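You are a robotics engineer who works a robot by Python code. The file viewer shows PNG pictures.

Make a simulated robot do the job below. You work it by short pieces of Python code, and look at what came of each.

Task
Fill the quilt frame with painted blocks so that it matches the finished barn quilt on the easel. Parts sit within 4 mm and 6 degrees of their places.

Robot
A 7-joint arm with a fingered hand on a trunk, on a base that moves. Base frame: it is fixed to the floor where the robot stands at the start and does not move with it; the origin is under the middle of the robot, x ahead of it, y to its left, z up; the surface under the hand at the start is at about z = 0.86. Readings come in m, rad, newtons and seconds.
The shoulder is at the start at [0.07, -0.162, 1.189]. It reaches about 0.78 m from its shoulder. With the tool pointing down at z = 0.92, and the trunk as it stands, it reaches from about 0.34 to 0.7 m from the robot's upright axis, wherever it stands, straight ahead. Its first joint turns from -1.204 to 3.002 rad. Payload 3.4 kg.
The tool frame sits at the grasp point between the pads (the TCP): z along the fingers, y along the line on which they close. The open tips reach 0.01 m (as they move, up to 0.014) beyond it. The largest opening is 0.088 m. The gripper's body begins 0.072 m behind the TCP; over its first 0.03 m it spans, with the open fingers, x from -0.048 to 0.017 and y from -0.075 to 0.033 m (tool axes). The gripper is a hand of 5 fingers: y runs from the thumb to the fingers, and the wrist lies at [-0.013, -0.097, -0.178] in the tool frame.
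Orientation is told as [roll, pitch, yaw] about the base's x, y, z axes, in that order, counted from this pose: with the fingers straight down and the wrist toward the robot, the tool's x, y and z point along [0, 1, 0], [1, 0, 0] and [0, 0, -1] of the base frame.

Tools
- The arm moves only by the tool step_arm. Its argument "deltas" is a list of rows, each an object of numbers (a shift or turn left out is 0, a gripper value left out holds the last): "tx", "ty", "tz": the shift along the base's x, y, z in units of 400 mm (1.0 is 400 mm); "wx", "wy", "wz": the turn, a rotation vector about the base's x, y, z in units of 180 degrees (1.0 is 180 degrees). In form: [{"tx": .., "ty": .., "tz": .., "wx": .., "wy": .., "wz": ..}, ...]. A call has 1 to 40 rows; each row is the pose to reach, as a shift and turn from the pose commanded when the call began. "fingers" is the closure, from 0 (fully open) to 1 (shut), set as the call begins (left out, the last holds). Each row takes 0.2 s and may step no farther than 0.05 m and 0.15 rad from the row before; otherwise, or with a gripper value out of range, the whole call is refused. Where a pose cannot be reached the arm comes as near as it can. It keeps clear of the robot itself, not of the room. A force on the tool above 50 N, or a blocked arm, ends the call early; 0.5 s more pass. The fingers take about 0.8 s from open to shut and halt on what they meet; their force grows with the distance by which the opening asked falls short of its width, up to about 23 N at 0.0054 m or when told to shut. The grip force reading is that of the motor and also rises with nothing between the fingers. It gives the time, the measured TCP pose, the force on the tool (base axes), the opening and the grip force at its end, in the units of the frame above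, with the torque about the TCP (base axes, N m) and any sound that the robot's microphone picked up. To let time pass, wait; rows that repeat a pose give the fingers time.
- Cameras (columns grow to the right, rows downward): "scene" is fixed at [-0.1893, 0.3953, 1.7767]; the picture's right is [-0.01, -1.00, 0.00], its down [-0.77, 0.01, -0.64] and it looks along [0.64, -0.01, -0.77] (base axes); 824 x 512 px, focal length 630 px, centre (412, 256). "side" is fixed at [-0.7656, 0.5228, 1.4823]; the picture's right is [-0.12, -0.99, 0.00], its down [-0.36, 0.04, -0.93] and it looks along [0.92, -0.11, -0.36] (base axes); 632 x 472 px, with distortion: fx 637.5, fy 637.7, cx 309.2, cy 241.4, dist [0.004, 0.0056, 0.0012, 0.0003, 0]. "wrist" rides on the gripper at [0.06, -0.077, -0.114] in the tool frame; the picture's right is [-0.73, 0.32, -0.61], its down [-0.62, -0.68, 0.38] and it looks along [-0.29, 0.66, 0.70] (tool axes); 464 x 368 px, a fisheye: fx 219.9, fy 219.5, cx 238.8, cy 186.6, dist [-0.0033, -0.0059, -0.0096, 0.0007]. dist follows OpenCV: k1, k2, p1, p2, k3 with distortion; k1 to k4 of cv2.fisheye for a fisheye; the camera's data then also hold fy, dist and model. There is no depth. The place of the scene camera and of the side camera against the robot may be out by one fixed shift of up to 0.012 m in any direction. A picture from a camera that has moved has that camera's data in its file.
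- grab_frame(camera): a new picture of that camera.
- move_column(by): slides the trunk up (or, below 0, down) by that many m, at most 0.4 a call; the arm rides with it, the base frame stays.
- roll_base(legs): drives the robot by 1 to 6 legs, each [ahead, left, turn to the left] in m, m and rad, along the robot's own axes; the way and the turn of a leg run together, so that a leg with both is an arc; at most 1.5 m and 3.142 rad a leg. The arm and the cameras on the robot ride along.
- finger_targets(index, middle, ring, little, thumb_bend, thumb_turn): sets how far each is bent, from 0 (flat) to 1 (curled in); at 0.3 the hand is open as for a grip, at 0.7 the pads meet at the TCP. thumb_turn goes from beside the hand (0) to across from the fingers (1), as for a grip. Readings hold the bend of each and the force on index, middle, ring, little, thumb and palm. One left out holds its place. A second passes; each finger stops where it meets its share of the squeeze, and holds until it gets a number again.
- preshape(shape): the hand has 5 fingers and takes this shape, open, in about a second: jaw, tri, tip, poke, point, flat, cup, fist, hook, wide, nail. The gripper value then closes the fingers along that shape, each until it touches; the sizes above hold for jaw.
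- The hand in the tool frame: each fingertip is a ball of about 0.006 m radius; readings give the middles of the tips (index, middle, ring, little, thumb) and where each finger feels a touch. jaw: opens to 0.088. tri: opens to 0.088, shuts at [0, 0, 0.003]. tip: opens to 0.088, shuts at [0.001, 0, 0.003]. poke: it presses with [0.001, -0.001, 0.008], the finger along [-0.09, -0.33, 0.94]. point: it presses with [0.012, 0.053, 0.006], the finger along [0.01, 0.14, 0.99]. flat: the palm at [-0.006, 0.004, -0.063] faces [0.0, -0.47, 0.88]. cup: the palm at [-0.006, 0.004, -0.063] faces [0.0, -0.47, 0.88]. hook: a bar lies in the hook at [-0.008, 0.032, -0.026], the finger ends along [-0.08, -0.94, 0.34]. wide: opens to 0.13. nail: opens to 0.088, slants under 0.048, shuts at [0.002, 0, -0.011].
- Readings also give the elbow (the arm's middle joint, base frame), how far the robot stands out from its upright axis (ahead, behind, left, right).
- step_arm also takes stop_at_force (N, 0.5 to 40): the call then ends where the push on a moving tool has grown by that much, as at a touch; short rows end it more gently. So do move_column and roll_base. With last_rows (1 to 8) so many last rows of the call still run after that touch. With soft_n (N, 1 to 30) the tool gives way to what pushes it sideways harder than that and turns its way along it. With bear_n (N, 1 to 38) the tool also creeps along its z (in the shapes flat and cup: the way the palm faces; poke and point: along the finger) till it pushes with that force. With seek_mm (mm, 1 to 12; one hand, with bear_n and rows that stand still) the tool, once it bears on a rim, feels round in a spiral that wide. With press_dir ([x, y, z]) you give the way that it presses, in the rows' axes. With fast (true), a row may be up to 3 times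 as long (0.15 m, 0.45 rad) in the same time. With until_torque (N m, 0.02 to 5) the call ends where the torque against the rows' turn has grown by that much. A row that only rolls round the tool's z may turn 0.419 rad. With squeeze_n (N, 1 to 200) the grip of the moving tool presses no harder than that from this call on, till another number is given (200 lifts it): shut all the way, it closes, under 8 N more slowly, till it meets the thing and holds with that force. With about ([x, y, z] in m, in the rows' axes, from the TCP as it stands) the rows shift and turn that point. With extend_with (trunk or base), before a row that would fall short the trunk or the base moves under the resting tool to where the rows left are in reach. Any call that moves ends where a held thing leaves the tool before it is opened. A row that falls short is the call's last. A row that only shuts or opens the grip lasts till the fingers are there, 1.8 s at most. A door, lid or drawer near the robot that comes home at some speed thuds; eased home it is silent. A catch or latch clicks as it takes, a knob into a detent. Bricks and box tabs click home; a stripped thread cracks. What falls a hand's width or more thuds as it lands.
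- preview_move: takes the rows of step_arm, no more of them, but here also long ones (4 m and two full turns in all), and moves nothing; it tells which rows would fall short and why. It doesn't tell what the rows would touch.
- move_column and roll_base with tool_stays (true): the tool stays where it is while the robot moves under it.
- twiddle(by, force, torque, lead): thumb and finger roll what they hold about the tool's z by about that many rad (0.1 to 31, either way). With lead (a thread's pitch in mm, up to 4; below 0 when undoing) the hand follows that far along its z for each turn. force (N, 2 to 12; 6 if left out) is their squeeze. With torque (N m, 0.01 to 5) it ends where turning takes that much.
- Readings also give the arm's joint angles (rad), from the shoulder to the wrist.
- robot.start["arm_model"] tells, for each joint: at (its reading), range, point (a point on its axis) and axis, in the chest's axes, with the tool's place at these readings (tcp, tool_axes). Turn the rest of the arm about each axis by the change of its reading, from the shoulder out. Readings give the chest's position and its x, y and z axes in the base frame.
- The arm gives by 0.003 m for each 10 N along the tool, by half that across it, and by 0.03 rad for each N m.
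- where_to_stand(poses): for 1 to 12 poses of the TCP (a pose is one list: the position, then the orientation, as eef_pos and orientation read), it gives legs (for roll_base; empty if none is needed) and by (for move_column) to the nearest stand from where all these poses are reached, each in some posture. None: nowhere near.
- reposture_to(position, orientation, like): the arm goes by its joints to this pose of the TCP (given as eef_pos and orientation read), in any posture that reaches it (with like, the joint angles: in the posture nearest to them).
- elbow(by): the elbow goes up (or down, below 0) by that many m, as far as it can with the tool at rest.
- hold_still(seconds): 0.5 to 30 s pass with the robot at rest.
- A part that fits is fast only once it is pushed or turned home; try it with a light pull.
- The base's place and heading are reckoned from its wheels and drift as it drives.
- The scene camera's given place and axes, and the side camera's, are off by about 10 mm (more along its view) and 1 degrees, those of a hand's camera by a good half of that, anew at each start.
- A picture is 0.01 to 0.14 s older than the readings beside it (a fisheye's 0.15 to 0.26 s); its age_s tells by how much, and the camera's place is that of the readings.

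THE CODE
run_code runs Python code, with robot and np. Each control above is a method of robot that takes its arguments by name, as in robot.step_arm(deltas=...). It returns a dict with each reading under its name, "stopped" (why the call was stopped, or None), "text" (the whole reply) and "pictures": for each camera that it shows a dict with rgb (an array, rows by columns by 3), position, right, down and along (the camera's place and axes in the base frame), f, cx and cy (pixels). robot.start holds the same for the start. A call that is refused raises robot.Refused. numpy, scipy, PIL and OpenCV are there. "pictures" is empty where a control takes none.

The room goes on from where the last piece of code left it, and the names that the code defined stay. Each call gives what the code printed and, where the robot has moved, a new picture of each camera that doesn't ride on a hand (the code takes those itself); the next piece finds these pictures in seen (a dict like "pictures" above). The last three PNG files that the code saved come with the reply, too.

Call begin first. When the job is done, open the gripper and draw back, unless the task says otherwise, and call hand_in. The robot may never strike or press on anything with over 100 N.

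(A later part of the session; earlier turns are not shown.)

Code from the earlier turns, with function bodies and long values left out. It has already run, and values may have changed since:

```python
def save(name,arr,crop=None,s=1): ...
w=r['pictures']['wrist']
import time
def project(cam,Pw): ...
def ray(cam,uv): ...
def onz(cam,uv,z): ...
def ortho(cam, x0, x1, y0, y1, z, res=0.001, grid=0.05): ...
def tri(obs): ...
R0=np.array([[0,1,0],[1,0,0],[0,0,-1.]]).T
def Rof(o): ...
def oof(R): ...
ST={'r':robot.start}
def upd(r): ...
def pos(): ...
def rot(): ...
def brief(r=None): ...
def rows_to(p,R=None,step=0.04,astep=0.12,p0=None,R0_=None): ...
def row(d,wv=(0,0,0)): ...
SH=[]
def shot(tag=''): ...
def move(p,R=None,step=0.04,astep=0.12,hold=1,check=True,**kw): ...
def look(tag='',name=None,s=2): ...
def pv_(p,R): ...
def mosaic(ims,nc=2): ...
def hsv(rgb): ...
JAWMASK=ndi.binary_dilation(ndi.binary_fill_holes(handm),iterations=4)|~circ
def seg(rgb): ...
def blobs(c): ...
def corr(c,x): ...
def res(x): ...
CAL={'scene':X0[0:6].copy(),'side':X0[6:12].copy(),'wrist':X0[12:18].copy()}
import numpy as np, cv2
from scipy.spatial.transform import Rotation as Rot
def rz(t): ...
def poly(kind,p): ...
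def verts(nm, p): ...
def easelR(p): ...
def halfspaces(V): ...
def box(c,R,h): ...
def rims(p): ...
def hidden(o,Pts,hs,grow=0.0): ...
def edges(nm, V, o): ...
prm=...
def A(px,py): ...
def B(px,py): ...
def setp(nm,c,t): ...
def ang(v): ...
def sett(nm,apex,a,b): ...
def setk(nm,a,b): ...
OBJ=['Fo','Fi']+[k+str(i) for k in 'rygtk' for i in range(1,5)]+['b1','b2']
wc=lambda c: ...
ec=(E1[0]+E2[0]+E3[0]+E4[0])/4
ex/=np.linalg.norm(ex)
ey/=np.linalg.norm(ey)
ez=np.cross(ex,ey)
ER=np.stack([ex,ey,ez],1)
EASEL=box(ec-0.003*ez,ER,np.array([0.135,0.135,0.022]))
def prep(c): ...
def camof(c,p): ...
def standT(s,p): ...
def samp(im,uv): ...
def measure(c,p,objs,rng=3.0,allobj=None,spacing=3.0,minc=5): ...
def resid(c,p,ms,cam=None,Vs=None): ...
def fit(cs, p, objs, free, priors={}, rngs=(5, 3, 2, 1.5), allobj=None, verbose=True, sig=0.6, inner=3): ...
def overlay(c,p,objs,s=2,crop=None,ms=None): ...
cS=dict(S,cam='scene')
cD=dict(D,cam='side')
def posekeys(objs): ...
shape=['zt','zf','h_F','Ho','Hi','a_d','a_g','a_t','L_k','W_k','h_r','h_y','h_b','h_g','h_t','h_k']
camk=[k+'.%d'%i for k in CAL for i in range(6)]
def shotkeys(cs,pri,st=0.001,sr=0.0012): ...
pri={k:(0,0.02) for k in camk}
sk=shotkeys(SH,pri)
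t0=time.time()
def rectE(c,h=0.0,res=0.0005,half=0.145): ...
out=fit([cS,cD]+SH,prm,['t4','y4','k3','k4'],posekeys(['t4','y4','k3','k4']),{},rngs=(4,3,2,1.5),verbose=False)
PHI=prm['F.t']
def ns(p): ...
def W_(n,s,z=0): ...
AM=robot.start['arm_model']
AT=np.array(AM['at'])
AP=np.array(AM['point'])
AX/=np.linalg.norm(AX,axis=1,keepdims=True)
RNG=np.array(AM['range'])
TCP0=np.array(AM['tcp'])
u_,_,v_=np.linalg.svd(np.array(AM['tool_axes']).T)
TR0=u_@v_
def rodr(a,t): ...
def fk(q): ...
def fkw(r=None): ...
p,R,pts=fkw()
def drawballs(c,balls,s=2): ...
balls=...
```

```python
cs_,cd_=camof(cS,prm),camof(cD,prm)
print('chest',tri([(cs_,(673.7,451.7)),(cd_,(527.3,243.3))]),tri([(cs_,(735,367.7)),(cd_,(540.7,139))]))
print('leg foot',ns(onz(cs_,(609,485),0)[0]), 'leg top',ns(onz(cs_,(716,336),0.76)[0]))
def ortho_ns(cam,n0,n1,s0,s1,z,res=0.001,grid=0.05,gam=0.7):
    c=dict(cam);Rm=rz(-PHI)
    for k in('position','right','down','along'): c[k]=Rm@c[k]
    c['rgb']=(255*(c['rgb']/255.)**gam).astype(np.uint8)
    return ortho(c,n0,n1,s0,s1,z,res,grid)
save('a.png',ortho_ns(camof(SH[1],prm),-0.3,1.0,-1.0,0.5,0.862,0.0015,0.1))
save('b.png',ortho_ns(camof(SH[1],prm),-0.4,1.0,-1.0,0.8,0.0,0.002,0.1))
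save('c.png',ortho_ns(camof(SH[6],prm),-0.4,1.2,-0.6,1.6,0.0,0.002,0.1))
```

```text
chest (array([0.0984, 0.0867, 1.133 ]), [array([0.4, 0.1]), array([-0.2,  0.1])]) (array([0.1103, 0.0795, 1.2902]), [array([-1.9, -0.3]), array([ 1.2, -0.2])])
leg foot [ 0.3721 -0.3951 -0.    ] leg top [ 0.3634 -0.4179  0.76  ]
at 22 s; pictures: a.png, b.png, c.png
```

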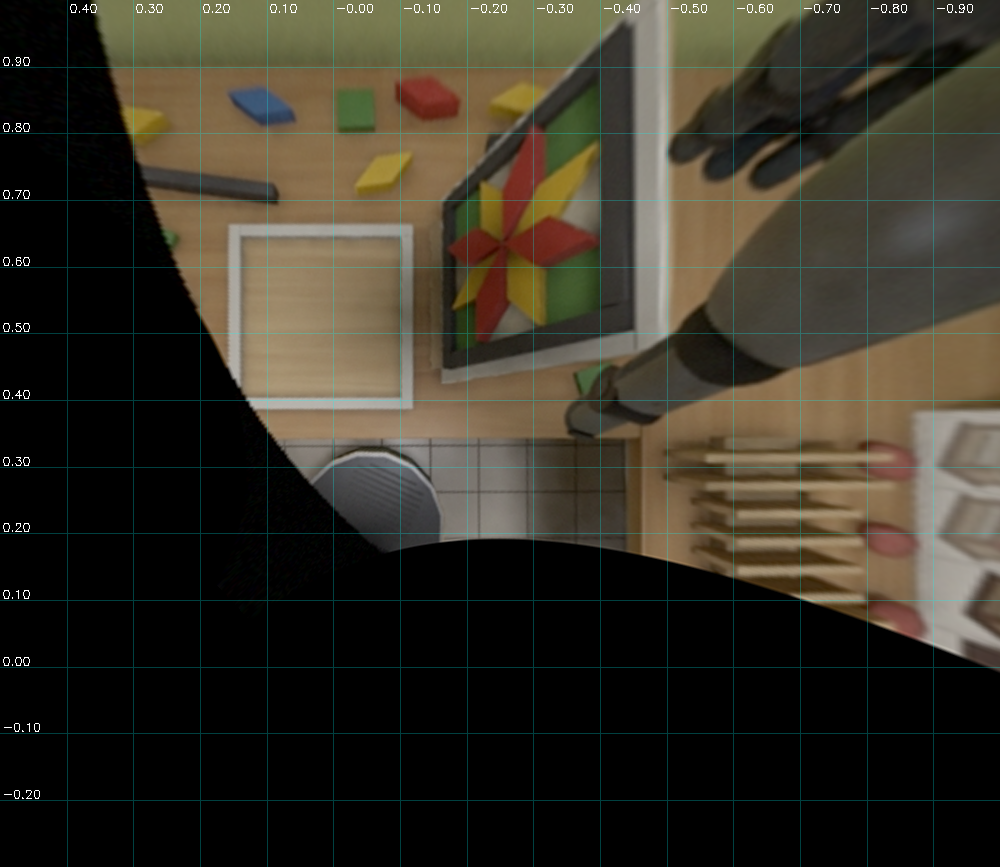

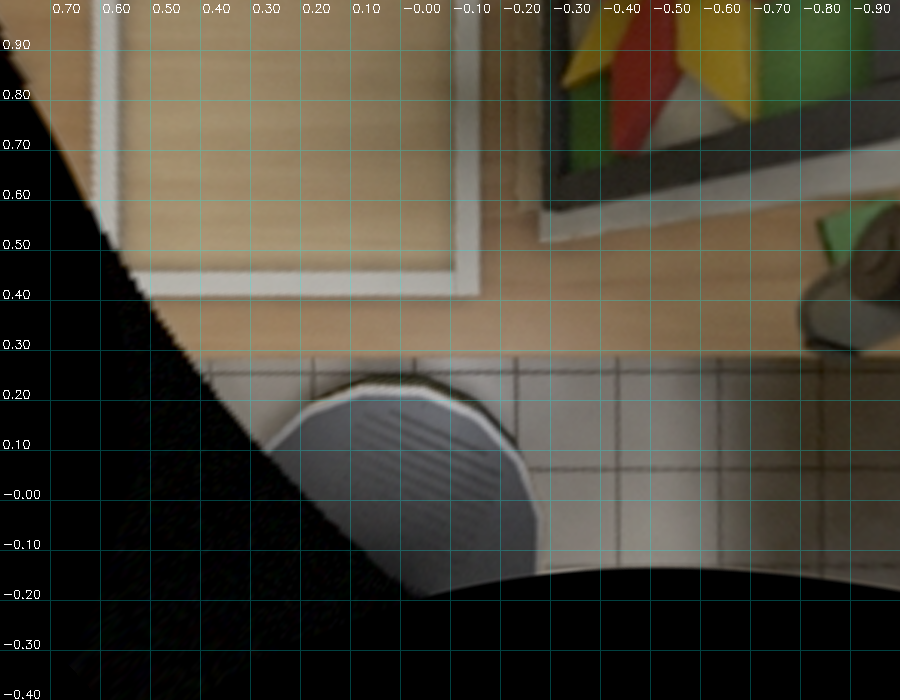

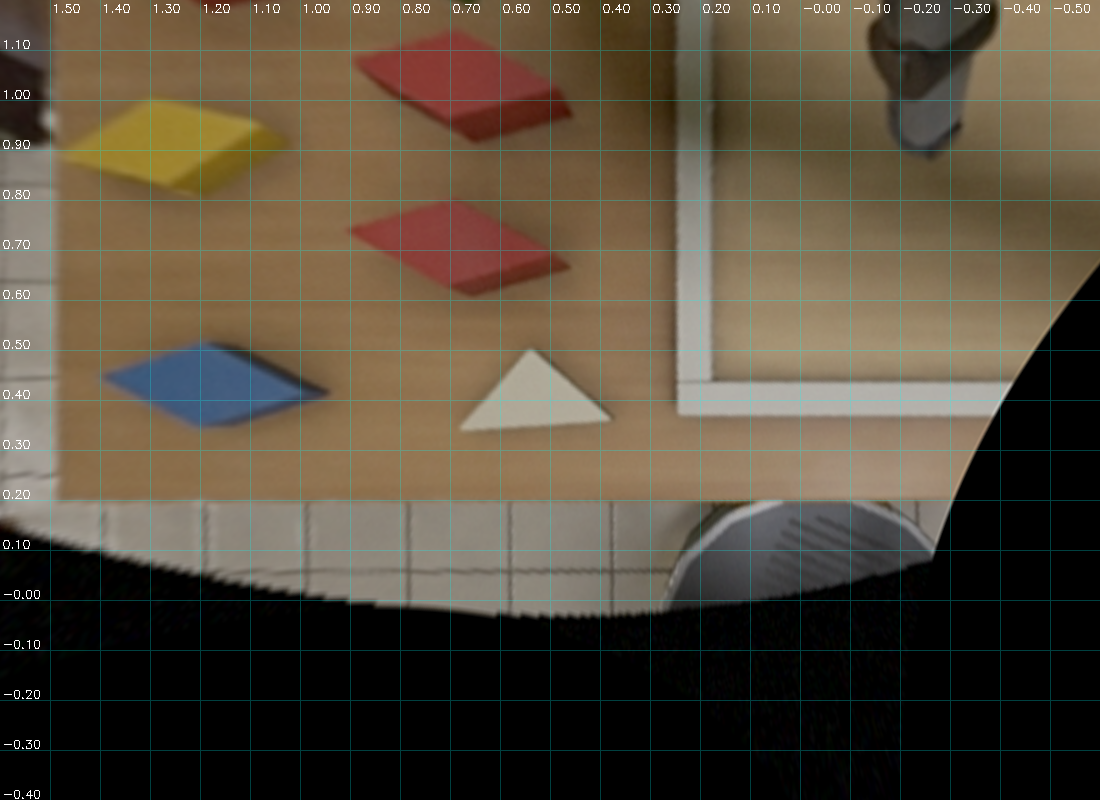

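```python
def rodv(a,t):
    t=np.asarray(t)[...,None,None];K=np.array([[0,-a[2],a[1]],[a[2],0,-a[0]],[-a[1],a[0],0]])
    return np.eye(3)+np.sin(t)*K+(1-np.cos(t))*(K@K)
def sub1(a,u,v):
    up=u-(u@a)[...,None]*a;vp=v-(v@a)[...,None]*a
    return np.arctan2(np.cross(up,vp)@a,(up*vp).sum(-1))
def dec3(R,a1,a2,a3,sg):
    v=R@a3;dl=np.arctan2(a1@np.cross(a2,a3),a1@a3)
    t2=dl+sg*np.arccos(np.clip(v@a1,-1,1));R2=rodv(a2,t2)
    t1=sub1(a1,R2@a3,v);Rr=np.swapaxes(rodv(a1,t1)@R2,-1,-2)@R
    t3=sub1(a3,np.broadcast_to(a2,v.shape),Rr@a2)
    return np.stack([t1,t2,t3],-1)
WT=TR0.T@(AP[5]-TCP0)
wrap=lambda a:(a+np.pi)%(2*np.pi)-np.pi
_q4=np.linspace(RNG[3,0]+0.2,RNG[3,1],400);_d4=np.linalg.norm(AP[3]+rodv(AX[3],_q4-AT[3])@(AP[5]-AP[3])-AP[1],axis=1)
_i=_d4.argmax();_q4=_q4[_i:];_d4=_d4[_i:]
def ik(p,R,nsw=72):
    # chest frame; returns q (m,7), link points (m,7,3)
    Wp=p+R@WT;d=Wp-AP[1];L=np.linalg.norm(d)
    if L>_d4[0]-0.002 or L<_d4[-1]: return np.zeros((0,7)),np.zeros((0,4,3))
    q4=np.interp(-L,-_d4,_q4);R4=rodr(AX[3],q4-AT[3]);w0=AP[3]+R4@(AP[5]-AP[3])-AP[1]
    u=w0/np.linalg.norm(w0);v=d/L;ax=np.cross(u,v);Ra=rodr(ax/np.linalg.norm(ax),np.arctan2(np.linalg.norm(ax),u@v))
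    Rs=rodv(v,np.linspace(-np.pi,np.pi,nsw,endpoint=False))@Ra
    Rw=np.swapaxes(Rs@R4,-1,-2)@R@TR0.T
    Q=[];PT=[]
    el=AP[1]+Rs@(AP[3]-AP[1]);fa=AP[1]+Rs@(AP[3]+R4@(AP[4]-AP[3])-AP[1])
    pts=np.stack([np.broadcast_to(AP[1],el.shape),el,fa,np.broadcast_to(Wp,el.shape)],1)
    for s1 in(1,-1):
        qa=wrap(dec3(Rs,AX[0],AX[1],AX[2],s1)+AT[:3])
        for s2 in(1,-1):
            qb=wrap(dec3(Rw,AX[4],AX[5],AX[6],s2)+AT[4:])
            q=np.c_[qa,np.full(len(qa),q4),qb];ok=((q>RNG[:,0])&(q<RNG[:,1])).all(1)
            Q.append(q[ok]);PT.append(pts[ok])
    return np.vstack(Q),np.vstack(PT)
# obstacles in table coordinates (n,s,z)
def boxdist(P_,c,R,h):
    d=np.abs((P_-c)@R)-h;return np.linalg.norm(np.maximum(d,0),axis=-1)+np.minimum(d.max(-1),0)
Rn=rz(-PHI);EB=[(Rn@(ec-0.003*ez),Rn@ER,np.array([0.135,0.135,0.022])),(np.array([0.555,-0.23,0.867]),np.eye(3),np.array([0.115,0.085,0.007])),(np.array([0.555,-0.26,0.93]),np.eye(3),np.array([0.105,0.04,0.07])),(np.array([0.555,-0.28,1.02]),np.eye(3),np.array([0.105,0.02,0.04])),(np.array([0.2,-0.75,0.93]),np.eye(3),np.array([0.2,0.27,0.09]))]
def obst(P_):
    d=np.minimum.reduce([boxdist(P_,*b) for b in EB])
    return np.minimum(d,0.898-P_[...,0])
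HB=np.array([[-0.0125,-0.0637,-0.134,0.04],[-0.013,-0.03,-0.09,0.04],[0.06,-0.077,-0.113,0.022],[0.03,-0.07,-0.125,0.015],[-0.014,0.02,-0.07,0.034],[-0.005,0.04,-0.04,0.018],[-0.03,0.04,-0.045,0.018],[0,-0.04,-0.045,0.02],[0,-0.035,-0.015,0.012],[-0.002,0.035,-0.012,0.014],[-0.03,0.04,-0.02,0.014]])
def armballs(pts):
    # pts (...,4,3): shoulder, elbow, forearm start, wrist
    B_=[];Rr=[]
    for a,b,ts,rs in((0,1,(0,.25,.5,.75,1),(.06,.055,.05,.05,.065)),(2,3,(0,.25,.5,.75,1),(.043,.04,.04,.04,.046))):
        for t,r in zip(ts,rs): B_.append(pts[...,a,:]*(1-t)+pts[...,b,:]*t);Rr.append(r)
    return np.stack(B_,-2),np.array(Rr)
def handclear(p,R): return (obst(p+HB[:,:3]@R.T)-HB[:,3]).min()
def Rt(psi,pitch=0,roll=0):  # table frame; degrees
    return Rot.from_euler('xyz',np.radians([roll,pitch,psi])).as_matrix()@R0
def evalpose(stand,p,R):
    n,s,h,z=stand;Rb=rz(np.radians(h));pc=np.array([n,s,z])
    Q,PT=ik(Rb.T@(np.asarray(p)-pc),Rb.T@R)
    if not len(Q): return None
    B_,rr=armballs(PT)
    selfc=(boxdist(B_[:,2:],np.array([-0.04,0,-0.1]),np.eye(3),np.array([0.15,0.1,0.35]))-rr[2:]).min(1)
    Bw=B_@Rb.T+pc
    cl=(obst(Bw)-rr).min(1);cl=np.minimum(cl,(Bw[...,2]-rr-0.9).min(1))
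    mg=np.minimum(Q-RNG[:,0],RNG[:,1]-Q).min(1)
    sc=np.minimum(np.minimum(cl/0.1,mg),np.minimum(selfc/0.05,1));i=sc.argmax()
    return dict(sc=sc[i],cl=cl[i],mg=mg[i],q=Q[i],el=Bw[i,4],Q=Q,scs=sc,cls=cl,mgs=mg,els=Bw[:,4])
e=evalpose((0,0,-np.degrees(PHI),1.222),Rn@pos(),Rn@rot());print(e['q'],e['cl'],e['mg'],len(e['Q']),np.abs(e['Q']-ST['r']['joint angles']).max(1).min())
FN,FS=ns([prm['F.x'],prm['F.y']])[:2]
for stand in [(0.05,0.2,0,1.25),(0.1,0.2,0,1.3),(0.12,0.25,0,1.35),(0.1,0.3,0,1.3),(0.1,0.3,-20,1.3),(0.15,0.1,20,1.35),(0.15,0.15,0,1.4)]:
    print(stand)
    for dn,ds in((0,0),(0,-0.1),(0.1,0),(-0.1,0),(0,0.1)):
        s_=''
        for psi in range(-135,226,15):
            p=np.array([FN+dn,FS+ds,0.885]);e=evalpose(stand,p,Rt(psi))
            s_+=' ' if psi%45==0 else ''
            s_+='.' if e is None else ('x' if min(e['sc'],handclear(p,Rt(psi))/0.1)<0 else str(int(min(9,10*min(e['sc'],handclear(p,Rt(psi))/0.1)))))
        print('  ',s_,(dn,ds))
```

```text
[ 1.5244 -0.2497 -1.8195  1.3848 -2.2431  1.2348 -1.6035] 0.08672746954027782 0.1517131028870647 22 0.02598192463704585
(0.05, 0.2, 0, 1.25)
    000 001 112 456 655 643 100 .00 0 (0, 0)
    100 000 001 122 100 00x x.. .01 1 (0, -0.1)
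    ..0 111 234 677 775 3.. ... ... . (0.1, 0)
    000 00. ..0 122 345 654 321 110 0 (-0.1, 0)
    .00 001 111 345 677 654 210 ... . (0, 0.1)
(0.1, 0.2, 0, 1.3)
    000 000 012 455 655 554 321 101 0 (0, 0)
    010 000 001 122 100 00x x00 111 0 (0, -0.1)
    000 111 234 666 667 52. ... ... 0 (0.1, 0)
    100 ..x x01 122 345 555 433 211 1 (-0.1, 0)
    000 000 001 245 566 665 432 100 0 (0, 0.1)
(0.12, 0.25, 0, 1.35)
    111 100 123 567 888 754 321 111 1 (0, 0)
    111 000 001 122 100 00x x00 122 1 (0, -0.1)
    111 112 245 799 986 4.. ... ... 1 (0.1, 0)
    100 0xx 133 344 567 765 433 221 1 (-0.1, 0)
    111 000 002 356 678 765 432 111 1 (0, 0.1)
(0.1, 0.3, 0, 1.3)
    010 011 134 567 887 542 110 111 0 (0, 0)
    211 000 001 122 100 00. ... 012 2 (0, -0.1)
    111 122 346 899 875 2.. ... ... 1 (0.1, 0)
    100 .xx 012 334 567 654 322 111 1 (-0.1, 0)
    000 000 012 455 678 654 321 101 0 (0, 0.1)
(0.1, 0.3, -20, 1.3)
    000 111 235 789 876 420 ... .0. 0 (0, 0)
    001 000 001 122 100 ... ... ..1 0 (0, -0.1)
    ... 123 356 798 75. ... ... ... . (0.1, 0)
    100 000 013 445 677 543 211 111 1 (-0.1, 0)
    000 011 123 467 887 542 10. ... 0 (0, 0.1)
(0.15, 0.1, 20, 1.35)
    211 000 x02 334 444 456 653 322 2 (0, 0)
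    111 00x 001 122 100 00x x01 222 1 (0, -0.1)
    111 110 112 356 555 665 432 111 1 (0.1, 0)
    210 0.x xxx 122 233 444 555 432 2 (-0.1, 0)
    111 100 0xx 123 455 677 654 322 1 (0, 0.1)
(0.15, 0.15, 0, 1.4)
    111 100 024 467 765 666 432 221 1 (0, 0)
    111 000 001 122 100 00x x01 211 1 (0, -0.1)
    .01 112 223 577 777 64. ... ... . (0.1, 0)
    110 0xx x03 445 566 655 654 322 1 (-0.1, 0)
    001 000 001 345 777 776 533 211 0 (0, 0.1)
at 22 s; pictures: none, as the robot has not moved
```

```python
STAND={'k':0}
for c in SH: c['stand']=0
def curT(): return standT(STAND['k'],prm)
def tcpW():
    Rs,ts=curT();return Rs@pos()+ts,Rs@rot()
def tcpN():
    p,R=tcpW();return Rn@p,Rn@R
def baseN():
    Rs,ts=curT();x,y,h=ST['r']['robot x, y, heading'];p=Rn@(Rs@np.array([x,y,0])+ts)
    return p[0],p[1],np.degrees(h+np.arctan2(Rs[1,0],Rs[0,0])-PHI),ST['r']['chest position'][2]
def armclear():
    Rs,ts=curT();p,R,pts=fkw();pts=(pts@Rs.T+ts)@Rn.T
    B_,rr=armballs(pts[[1,3,4,5]]);pn,Rn_=tcpN()
    return round(float((obst(B_)-rr).min()),3),round(float(handclear(pn,Rn_)),3),pts[3]
def shot(tag=''):
    c=dict(robot.grab_frame(camera='wrist')['pictures']['wrist'])
    c['tcp']=pos();c['R']=rot();c['tag']=tag;c['reading']={k:v for k,v in ST['r'].items() if k not in('pictures',)}
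    c['id']=len(SH);c['stand']=STAND['k'];SH.append(c);return c
def info():
    p,R=tcpN();r=ST['r']
    print('t',r['time'],'tcpN',p,'rpy',np.round(np.degrees(oof(R)),1),'F',r['force'],'open',r['opening'],'ff',r['finger forces'],'q',r['joint angles'],'clear',armclear(),'base',np.round(baseN(),3))
def drive(n,s,h,**kw):
    # straight leg(s): turn in place first if asked, then shift
    n0,s0,h0,_=baseN();legs=[]
    dh=np.radians(h-h0)
    order=kw.pop('order','turnfirst')
    def shift(hh):
        d=rz(-np.radians(hh))@[n-n0,s-s0,0];return [float(d[0]),float(d[1]),0.0]
    if order=='turnfirst': legs=[[0,0,float(dh)],shift(h)]
    else: legs=[shift(h0),[0,0,float(dh)]]
    legs=[l for l in legs if np.abs(l).max()>0.004]
    if not legs: return
    r=upd(robot.roll_base(legs=legs,**kw))
    k=STAND['k'];STAND['k']=k2=max([k]+[c.get('stand',0) for c in SH])+1
    for i in range(6): prm['s%d.%d'%(k2,i)]=prm.get('s%d.%d'%(k,i),0.0)
    return r
upd(robot.move_column(by=0.13));info()
r=drive(0.10,0.22,0);print(r['text']);info()
c=look('stand1','a.png')
```

```text
t 24.1 tcpN [0.5179 0.0299 1.0913] rpy [ 0.2 -0.2 -6.8] F [1.0, -0.2, -0.1] open 0.0876 ff [0.1, 0.1, 0.0, 0.0, 0.0, 0.0] q [1.351, -0.229, -1.634, 1.384, 0.723, -1.379, 1.403] clear (0.146, 0.212, array([ 0.3017, -0.2042,  1.2886])) base [  0.002   0.    -24.2     1.355]
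time: 27.6
eef_pos: [0.3219, 0.6493, 1.0909]
orientation: [0.004, -0.002, 0.725]
force: [-0.7, 0.4, -0.3]
torque: [-0.03, 0.0, 0.01]
opening: 0.0876
finger_force: 0.0
shape: jaw
bend: [0.3, 0.3, 0.3, 0.3, 0.3, 0.97]
finger forces: [0.0, 0.0, 0.0, 0.0, 0.0, 0.0]
fingertips: [[0.0048, 0.0485, 0.0016], [-0.0088, 0.0497, 0.0031], [-0.0222, 0.05, -0.0005], [-0.0359, 0.048, -0.0161], [0.0001, -0.0498, 0.0009]]
joint angles: [1.351, -0.23, -1.632, 1.381, 0.724, -1.377, 1.401]
elbow: [0.3518, 0.3274, 1.2886]
trunk travel left (down, up): [-0.841, 0.099]
robot x, y, heading: [-0.001, 0.2417, 0.421]
stands out: [0.527, 0.261, 0.287, 0.261]
chest position: [-0.0002, 0.2422, 1.3543]
chest axes: [[0.9122, 0.4098, -0.0013], [-0.4098, 0.9122, -0.0006], [0.0009, 0.001, 1.0]]
t 27.6 tcpN [0.5589 0.4614 1.0909] rpy [ 0.2 -0.1 17.5] F [-0.7, 0.4, -0.3] open 0.0876 ff [0.0, 0.0, 0.0, 0.0, 0.0, 0.0] q [1.351, -0.23, -1.632, 1.381, 0.724, -1.377, 1.401] clear (0.377, 0.274, array([0.4548, 0.1594, 1.2883])) base [0.098 0.221 0.036 1.354]
at 28 s; pictures: scene, side, a.png
```

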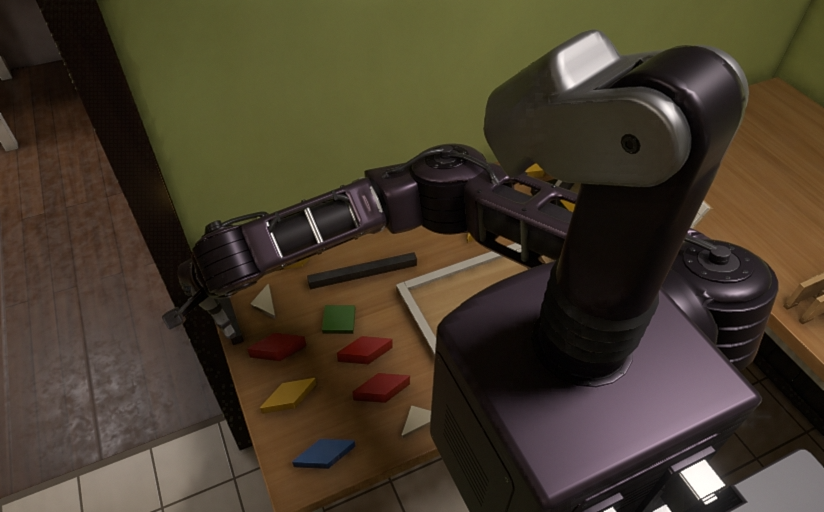

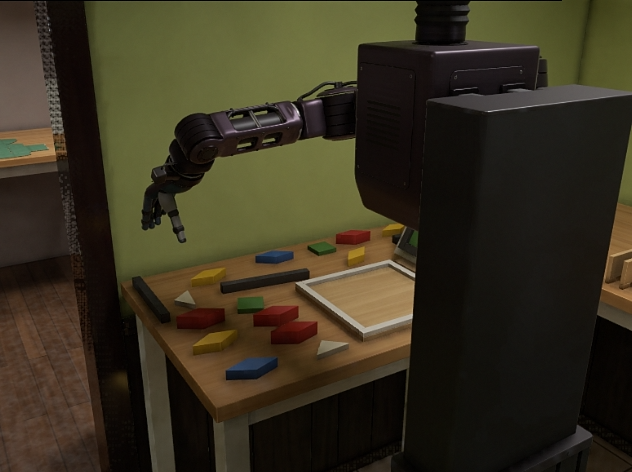

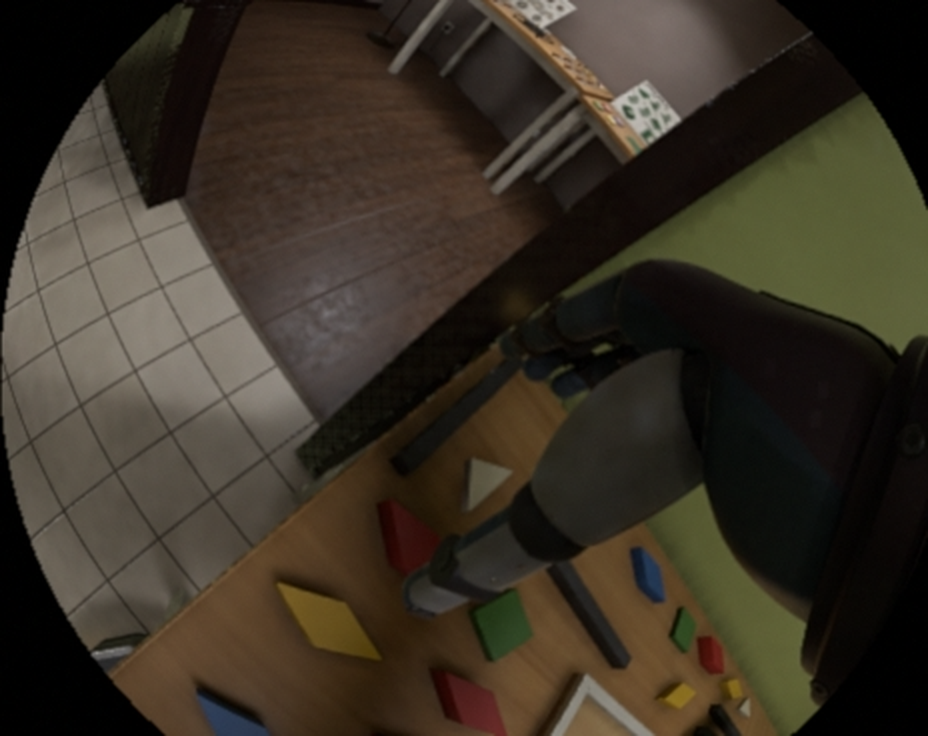

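```python
def toRobot(pn,Rnn=None):
    Rs,ts=curT();p=Rs.T@(Rn.T@np.asarray(pn,float)-ts)
    return p,(None if Rnn is None else Rs.T@Rn.T@Rnn)
def goN(pn,Rnn=None,**kw):
    p,R=toRobot(pn,Rnn);return move(p,R,**kw)
def localize(cs,objs=None,rngs=(12,8,5,3,2,1.5),verbose=False):
    k=STAND['k'];keys=['s%d.%d'%(k,i) for i in(0,1,5)];pri={q:(prm[q],0.02) for q in keys}
    objs=objs or OBJ
    o=fit(cs,prm,objs,keys,pri,rngs=rngs[:3],verbose=verbose)
    sk=shotkeys(cs,pri,0.0007,0.001)
    o=fit(cs,prm,objs,keys+sk,pri,rngs=rngs[3:],verbose=verbose)
    print('stand',k,[round(prm[q],4) for q in keys],'med',round(o['med'],3),'n',o['n'],'inl',round(o['inl'],2));return o
goN([0.52,0.15,1.08],Rt(10));c1=look('stand1');info()
localize([c,c1])
ims=[]
for p,psi,pitch in [((0.52,0.10,1.0),-30,0),((0.52,0.06,1.0),-60,0),((0.50,0.06,0.95),0,0),((0.52,0.08,0.95),45,0),((0.52,0.12,0.96),90,0),((0.5,0.16,1.0),120,0)]:
    try:
        goN(p,Rt(psi,pitch));c=look('cal');info();ims.append(c['rgb'])
    except RuntimeError as e: print(p,psi,str(e)[:300])
save('a.png',mosaic(ims,3),None,1.1)
```

```text
t 30.8 tcpN [0.5211 0.1516 1.0797] rpy [0.1 0.  9.8] F [0.1, 0.0, -0.2] open 0.0876 ff [0.0, 0.0, 0.0, 0.0, 0.0, 0.0] q [1.597, 0.67, -2.101, 2.285, 0.539, -1.22, 1.768] clear (0.222, 0.314, array([ 0.4263, -0.1147,  1.3672])) base [0.098 0.221 0.036 1.375]
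stand 1 [np.float64(-0.0006), np.float64(0.0009), np.float64(0.0022)] med 0.134 n 1160 inl 0.91
t 33.8 tcpN [0.5196 0.0985 0.9988] rpy [ -0.2  -0.2 -29.8] F [-0.3, -0.4, 0.4] open 0.0876 ff [0.0, 0.0, 0.1, 0.0, 0.1, 0.0] q [1.546, 0.463, -2.36, 2.096, 0.62, -1.421, 2.522] clear (0.239, 0.22, array([ 0.4533, -0.0611,  1.3475])) base [0.097 0.221 0.163 1.375]
t 35.7 tcpN [0.52   0.0612 1.0033] rpy [ -0.3   0.1 -59.9] F [-0.5, 0.4, 0.3] open 0.0876 ff [0.1, 0.0, 0.0, 0.0, 0.0, 0.0] q [1.614, 0.408, -2.41, 1.99, 0.979, -1.429, 2.862] clear (0.263, 0.186, array([ 0.4604, -0.0461,  1.3665])) base [0.097 0.221 0.163 1.375]
t 39.1 tcpN [0.4997 0.0593 0.9488] rpy [ 0.2  0.2 -0.1] F [1.1, 0.0, 0.0] open 0.0876 ff [0.0, 0.0, 0.1, 0.1, 0.1, 0.1] q [1.407, 0.744, -2.435, 2.072, 0.089, -1.066, 2.129] clear (0.166, 0.176, array([ 0.4015, -0.1374,  1.3136])) base [0.097 0.221 0.163 1.374]
t 41.6 tcpN [0.5214 0.0816 0.9501] rpy [ 0.3 -0.1 44.8] F [-0.5, 0.1, -0.2] open 0.0876 ff [0.0, 0.0, 0.0, 0.0, 0.0, 0.1] q [1.396, 0.85, -2.307, 1.864, 0.168, -0.351, 1.29] clear (0.151, 0.202, array([ 0.3816, -0.1602,  1.3168])) base [0.097 0.221 0.163 1.374]
t 44.0 tcpN [0.5203 0.1197 0.9587] rpy [ 0.2 -0.3 89.9] F [0.4, 0.1, 0.6] open 0.0876 ff [0.0, 0.0, 0.0, 0.0, 0.0, 0.0] q [1.581, 0.557, -2.559, 1.613, -0.045, 0.288, 1.166] clear (0.214, 0.227, array([ 0.4394, -0.0915,  1.3531])) base [0.097 0.221 0.163 1.374]
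t 46.5 tcpN [0.4998 0.1598 0.9995] rpy [ -0.5   0.2 120.3] F [-0.3, -1.1, 0.8] open 0.0876 ff [0.0, 0.0, 0.1, 0.0, 0.1, 0.1] q [1.691, 0.447, -2.484, 1.644, -0.412, 0.595, 1.262] clear (0.262, 0.265, array([ 0.4557, -0.0589,  1.3763])) base [0.097 0.221 0.163 1.364]
at 47 s; pictures: scene, side, a.png
```

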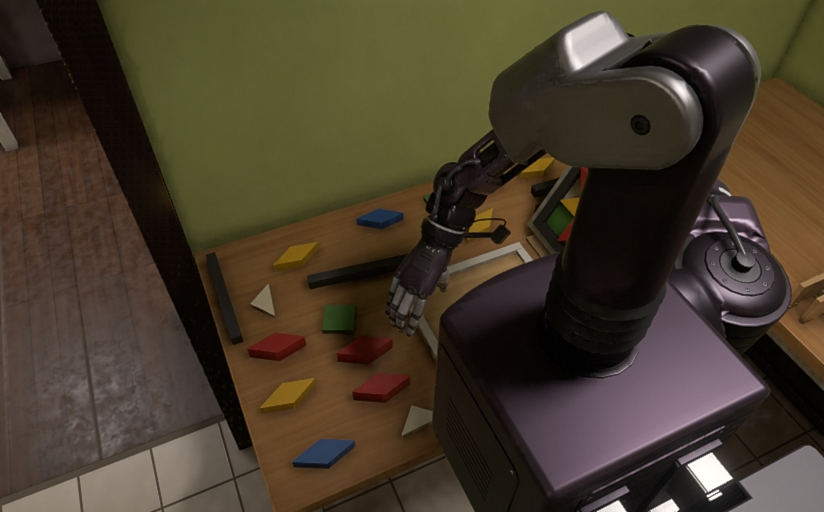

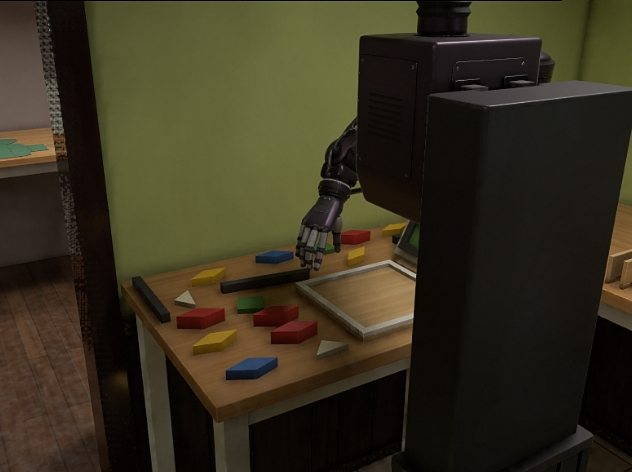

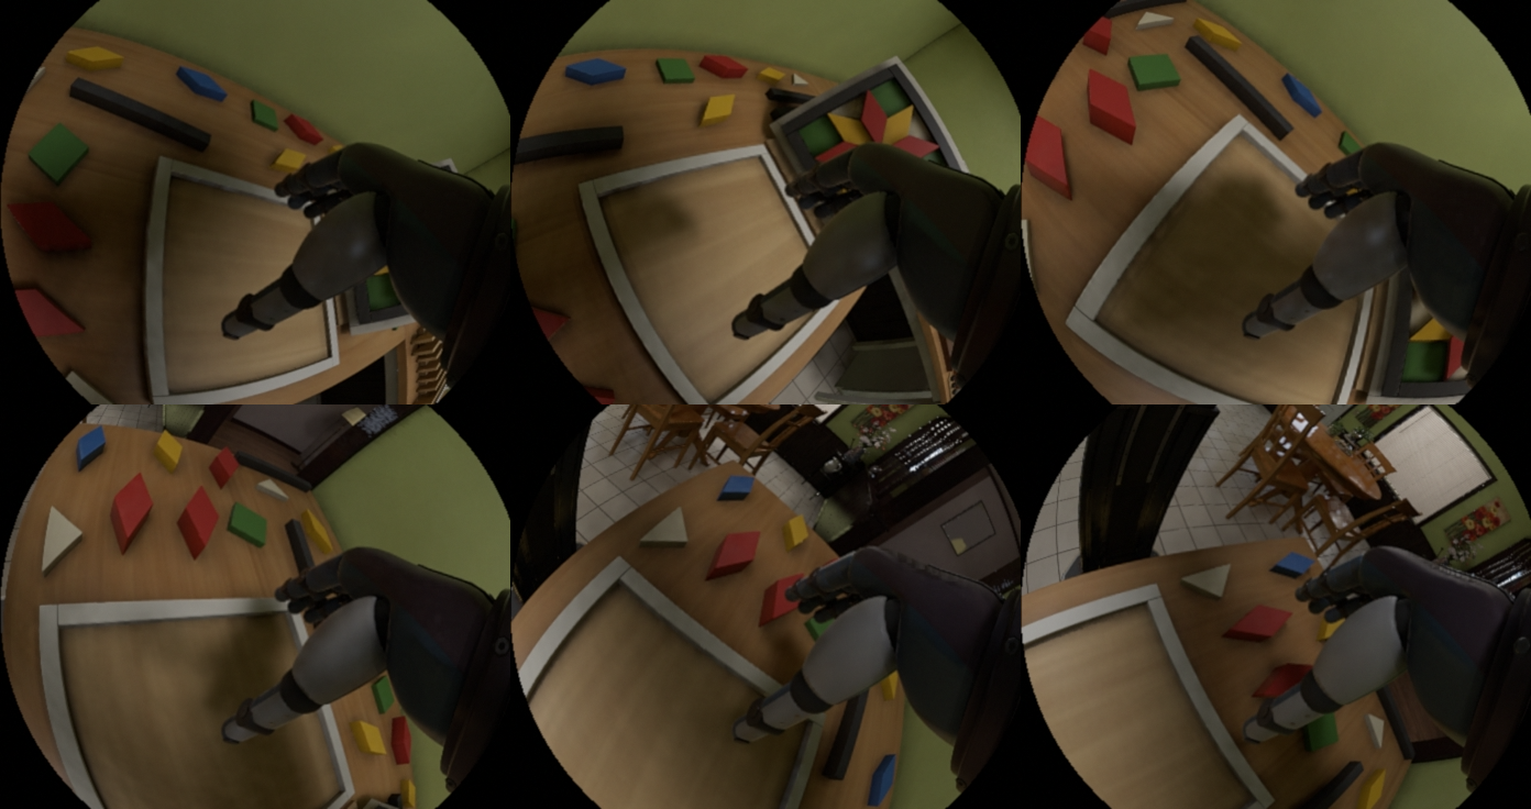

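```python
CT=np.array([0.0598,-0.077,-0.1123]);CR=Rot.from_rotvec([-0.6875,0.7958,2.3754]).as_matrix()
def virtcam(pn,Rnn):
    Rc=Rnn@CR;return dict(position=pn+Rnn@CT,right=Rc[:,0],down=Rc[:,1],along=Rc[:,2],f=219.9,fy=219.5,cx=238.8,cy=186.6,dist=w['dist'],model='fisheye')
g=np.linspace(-0.118,0.118,7);GP=np.array([Rn@(ec+a*ex+b*ey+0.01*ez) for a in g for b in g]);ecn=Rn@ec;ezn=Rn@ez
rs=np.random.RandomState(0);cand=[]
for i in range(30000):
    o=(rs.uniform(-70,20),rs.uniform(-30,30),rs.uniform(-35,35));R=Rt(*o)
    cp=ecn+ezn*rs.uniform(0.14,0.22)+rs.uniform(-0.08,0.08,3);p=cp-R@CT
    if p[2]<0.95: continue
    uv=project(virtcam(p,R),GP);ok=(uv[:,0]>3)&(uv[:,0]<460)&(uv[:,1]>3)&(uv[:,1]<364)
    vis=(~JAWMASK[uv[ok,1].astype(int),uv[ok,0].astype(int)]).sum()/len(GP)
    if vis<0.93 or handclear(p,R)<0.05: continue
    e=evalpose(baseN(),p,R)
    if e is None or e['sc']<0.2: continue
    cand.append((np.linalg.norm(cp-ecn)+0.3*(1-vis),o,p,vis,e['q'],cp-ecn))
cand.sort(key=lambda t:t[0]);print(len(cand))
for c_ in cand[:10]: print(np.round(c_[0],3),np.round(c_[1]),c_[2],round(c_[3],2),np.round(c_[4],2),c_[5])
```

```text
1
0.264 [-24. -28. -32.] [ 0.5291 -0.1723  1.1157] 0.94 [ 0.07  0.02  0.35  2.21 -0.56 -1.15 -0.09] [-0.0693  0.1898  0.1388]
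at 47 s; pictures: none, as the robot has not moved
```

```python
cand=[]
for i in range(30000):
    o=(rs.uniform(-65,10),rs.uniform(-25,25),rs.uniform(-35,15));R=Rt(*o)
    cp=ecn+ezn*rs.uniform(0.12,0.24)+rs.uniform(-0.1,0.1,3);p=cp-R@CT
    if p[2]<0.95: continue
    uv=project(virtcam(p,R),GP);ok=(uv[:,0]>3)&(uv[:,0]<460)&(uv[:,1]>3)&(uv[:,1]<364)
    vis=(~JAWMASK[uv[ok,1].astype(int),uv[ok,0].astype(int)]).sum()/len(GP)
    if vis<0.7 or handclear(p,R)<0.045: continue
    e=evalpose(baseN(),p,R)
    if e is None: continue
    ok=(e['scs']>0.15)&(e['Q'][:,2]<-1.2)&(e['Q'][:,5]<0.3)&(e['Q'][:,6]>0)
    if not ok.any(): continue
    cand.append((np.linalg.norm(cp-ecn)+0.3*(1-vis),o,p,vis,e['Q'][ok][0],cp-ecn))
cand.sort(key=lambda t:t[0]);print(len(cand))
for c_ in cand[:14]: print(np.round(c_[0],3),np.round(c_[1]),c_[2],round(c_[3],2),np.round(c_[4],2),c_[5])
```

```text
170
0.291 [  3. -18. -35.] [ 0.5668 -0.192   1.0931] 0.71 [ 1.58  1.4  -2.2   2.06 -0.07 -1.07  1.32] [-0.0849  0.1372  0.1275]
0.292 [  4. -13. -30.] [ 0.5536 -0.178   1.0988] 0.8 [ 1.37  1.47 -1.88  2.12  0.12 -1.02  1.13] [-0.0975  0.1458  0.1497]
0.292 [ -2.  -3. -34.] [ 0.5578 -0.1735  1.0774] 0.78 [ 1.74  1.24 -2.32  2.04  0.34 -1.18  1.17] [-0.0722  0.1636  0.1358]
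0.292 [ -0. -10. -23.] [ 0.5503 -0.1692  1.0682] 0.78 [ 1.63  1.41 -2.21  2.06  0.22 -0.93  1.25] [-0.0927  0.1509  0.1388]
0.293 [ -2.  -8. -30.] [ 0.5531 -0.1812  1.1035] 0.82 [ 1.8   1.39 -2.27  2.1   0.32 -1.11  1.13] [-0.0818  0.1513  0.1641]
0.293 [ -6. -15. -35.] [ 0.5489 -0.1943  1.1172] 0.8 [ 1.83  1.38 -2.35  2.15  0.16 -1.26  1.26] [-0.0825  0.1485  0.1581]
0.294 [ -5. -23. -31.] [ 0.5484 -0.1722  1.0777] 0.76 [ 1.27  1.37 -1.95  2.13 -0.15 -1.26  1.48] [-0.0932  0.1653  0.113 ]
0.296 [-10. -19. -29.] [ 0.549  -0.1979  1.1385] 0.84 [ 1.65  1.47 -2.07  2.18  0.18 -1.24  1.25] [-0.0803  0.145   0.1832]
0.298 [-13. -18. -28.] [ 0.5601 -0.1929  1.1123] 0.78 [ 1.72  1.36 -2.24  2.1   0.18 -1.26  1.4 ] [-0.0633  0.1521  0.1611]
0.301 [-17. -22. -24.] [ 0.5657 -0.2042  1.1296] 0.78 [ 1.8   1.39 -2.28  2.1   0.15 -1.24  1.47] [-0.056   0.1423  0.1766]
0.303 [  4.   8. -22.] [ 0.5728 -0.164   1.0778] 0.78 [ 1.87  1.22 -2.33  1.86  0.83 -0.91  0.79] [-0.0515  0.1512  0.1731]
0.306 [ -3.   5. -33.] [ 0.5385 -0.1596  1.0556] 0.76 [ 1.69  1.21 -2.28  2.03  0.49 -1.2   1.1 ] [-0.0808  0.1767  0.1278]
0.307 [  0.  12. -34.] [ 0.5264 -0.1594  1.0985] 0.86 [ 1.93  1.24 -2.36  2.09  0.71 -1.25  0.86] [-0.0908  0.1741  0.177 ]
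0.307 [ -0. -13. -32.] [ 0.5644 -0.1653  1.0856] 0.73 [ 1.6   1.32 -2.19  2.09  0.11 -1.16  1.29] [-0.0784  0.1669  0.1339]
at 47 s; pictures: none, as the robot has not moved
```

```python
def pathclear(pn,Rnn):
    p0,Ra=tcpN();Rnn=Ra if Rnn is None else Rnn;wv=Rot.from_matrix(Rnn@Ra.T).as_rotvec();d=np.asarray(pn)-p0
    n=int(max(1,np.linalg.norm(d)/0.02,np.linalg.norm(wv)/0.1))+1;q=np.array(ST['r']['joint angles']);hc=ac=1;st=baseN()
    for k in range(1,n+1):
        p=p0+d*k/n;R=Rot.from_rotvec(wv*k/n).as_matrix()@Ra;hc=min(hc,handclear(p,R))
        e=evalpose(st,p,R)
        if e is None: continue
        dq=np.linalg.norm(e['Q']-q,axis=1);i=dq.argmin();q=e['Q'][i];ac=min(ac,e['cls'][i])
    return hc,ac
def goN(pn,Rnn=None,mh=0.015,ma=0.025,**kw):
    hc,ac=pathclear(pn,Rnn)
    if hc<mh or ac<ma: raise RuntimeError('clearance hand %.3f arm %.3f'%(hc,ac))
    p,R=toRobot(pn,Rnn);return move(p,R,**kw)
goN((0.52,0.05,1.1),Rt(0));info()
ims=[];EV=[]
for p,o in [((0.54,-0.15,1.10),(0,8,-30)),((0.55,-0.16,1.07),(-2,-8,-28)),((0.555,-0.185,1.125),(-13,-18,-26)),((0.50,-0.12,1.06),(-40,-5,-10))]:
    try:
        goN(p,Rt(*o),mh=0.035,step=0.03);c=look('easel');info();ims.append(c['rgb']);EV.append(c)
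    except RuntimeError as e: print(p,o,str(e)[:300])
save('a.png',mosaic(ims,2),None,1.4)
save('b.png',mosaic([rectE(c,0.010) for c in EV],2))
```

```text
Traceback (most recent call last):
  File "code23", line 15, in <module>
    goN((0.52,0.05,1.1),Rt(0));info()
    ~~~^^^^^^^^^^^^^^^^^^^^^^^
  File "code23", line 14, in goN
    p,R=toRobot(pn,Rnn);return move(p,R,**kw)
                               ~~~~^^^^^^^^^^
  File "code6", line 7, in move
    raise RuntimeError('preview: '+pv['text'])
RuntimeError: preview: would fall short: row 12, 13, 14, 15, 16, 17, 18 (row 12: joint 6, 7 at its end (1 is at the shoulder); short by 0.01 m and 0.14 rad; another posture of the arm reaches the last pose; with extend_with the robot looks for a place from which the rows are in reach)
fingertips at the last pose, as now bent (base frame): [[0.497, 0.28, 1.099], [0.504, 0.268, 1.098], [0.509, 0.255, 1.101], [0.513, 0.242, 1.117], [0.409, 0.235, 1.1]]
at 47 s; pictures: scene, side
```

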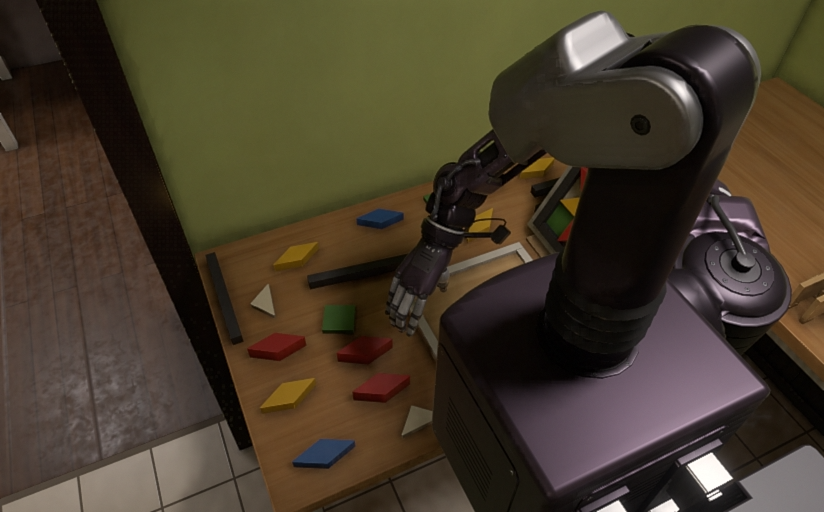

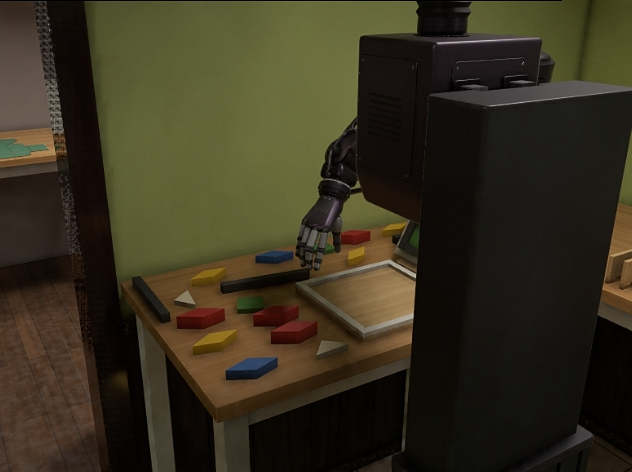

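```python
for p,psi in [((0.52,0.12,0.96),90),((0.52,0.08,0.95),45),((0.52,0.06,1.0),10),((0.52,0.0,1.08),0)]:
    goN(p,Rt(psi));info()
ims=[];EV=[]
for p,o in [((0.54,-0.15,1.10),(0,8,-30)),((0.55,-0.16,1.07),(-2,-8,-28)),((0.555,-0.185,1.125),(-13,-18,-26)),((0.50,-0.12,1.06),(-40,-5,-10))]:
    try:
        goN(p,Rt(*o),mh=0.035,step=0.03);c=look('easel');info();ims.append(c['rgb']);EV.append(c)
    except RuntimeError as e: print(p,o,str(e)[:300])
save('a.png',mosaic(ims,2),None,1.4)
save('b.png',mosaic([rectE(c,0.010) for c in EV],2))
```

```text
t 48.0 tcpN [0.5202 0.1191 0.9615] rpy [ 0.1  0.1 89.7] F [0.1, 0.0, 1.4] open 0.0876 ff [0.0, 0.0, 0.0, 0.0, 0.1, 0.0] q [1.66, 0.651, -2.473, 1.73, -0.513, 0.316, 1.63] clear (0.197, 0.229, array([ 0.4249, -0.1136,  1.3374])) base [0.097 0.221 0.163 1.337]
t 53.3 tcpN [0.5189 0.0817 0.9508] rpy [ 0.2  0.  45.3] F [-0.3, 0.0, 0.1] open 0.0877 ff [0.0, 0.0, 0.0, 0.1, 0.0, 0.0] q [0.164, 0.679, -0.429, 1.979, 0.831, -1.145, -0.208] clear (0.129, 0.202, array([ 0.2343, -0.1273,  1.0956])) base [0.097 0.221 0.163 1.336]
t 55.6 tcpN [0.5209 0.0583 0.9984] rpy [-0.2  0.2 10.1] F [-0.3, 0.6, -0.1] open 0.0877 ff [0.0, 0.0, 0.0, 0.0, 0.0, 0.0] q [0.204, 0.742, -0.497, 2.22, 0.424, -1.381, 0.613] clear (0.141, 0.205, array([ 0.241 , -0.1413,  1.1093])) base [0.097 0.221 0.163 1.337]
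t 56.7 tcpN [ 0.5188 -0.0012  1.0793] rpy [-0.2 -0.3 -0.2] F [-0.1, -0.3, -0.8] open 0.0877 ff [0.1, 0.1, 0.0, 0.0, 0.1, 0.1] q [0.447, 1.1, -0.597, 2.36, 0.656, -1.428, 0.967] clear (0.126, 0.184, array([ 0.2562, -0.2096,  1.2085])) base [0.097 0.221 0.163 1.338]
t 58.9 tcpN [ 0.5409 -0.1489  1.0998] rpy [-29.6   8.1   0. ] F [0.1, 0.0, 0.2] open 0.0877 ff [0.1, 0.0, 0.0, 0.0, 0.0, 0.0] q [1.274, 1.333, -1.466, 2.122, 0.717, -1.414, 0.689] clear (0.156, 0.077, array([ 0.2658, -0.2365,  1.3091])) base [0.097 0.221 0.163 1.336]
t 60.3 tcpN [ 0.5495 -0.1584  1.0706] rpy [-28.2  -7.8  -2. ] F [0.2, 0.2, 0.2] open 0.0877 ff [0.0, 0.1, 0.0, 0.1, 0.0, 0.0] q [1.107, 1.398, -1.518, 2.164, 0.312, -1.222, 1.031] clear (0.138, 0.058, array([ 0.2422, -0.2425,  1.3006])) base [0.097 0.221 0.163 1.336]
t 61.7 tcpN [ 0.5536 -0.1858  1.1247] rpy [-25.8 -18.  -13. ] F [-0.5, -0.3, -0.8] open 0.0877 ff [0.0, 0.0, 0.0, 0.0, 0.0, 0.0] q [1.14, 1.456, -1.438, 2.211, 0.271, -1.337, 1.18] clear (0.156, 0.057, array([ 0.2282, -0.2468,  1.3125])) base [0.097 0.221 0.163 1.336]
(0.5, -0.12, 1.06) (-40, -5, -10) preview: would fall short: row 4, 5 (row 4: joint 3, 6 at its end (1 is at the shoulder); short by 0.012 m and 0.052 rad; another posture of the arm reaches the last pose; with extend_with the robot looks for a place from which the rows are in reach)
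fingertips at the last pose, as now bent (base fr
at 62 s; pictures: scene, side, a.png, b.png
```

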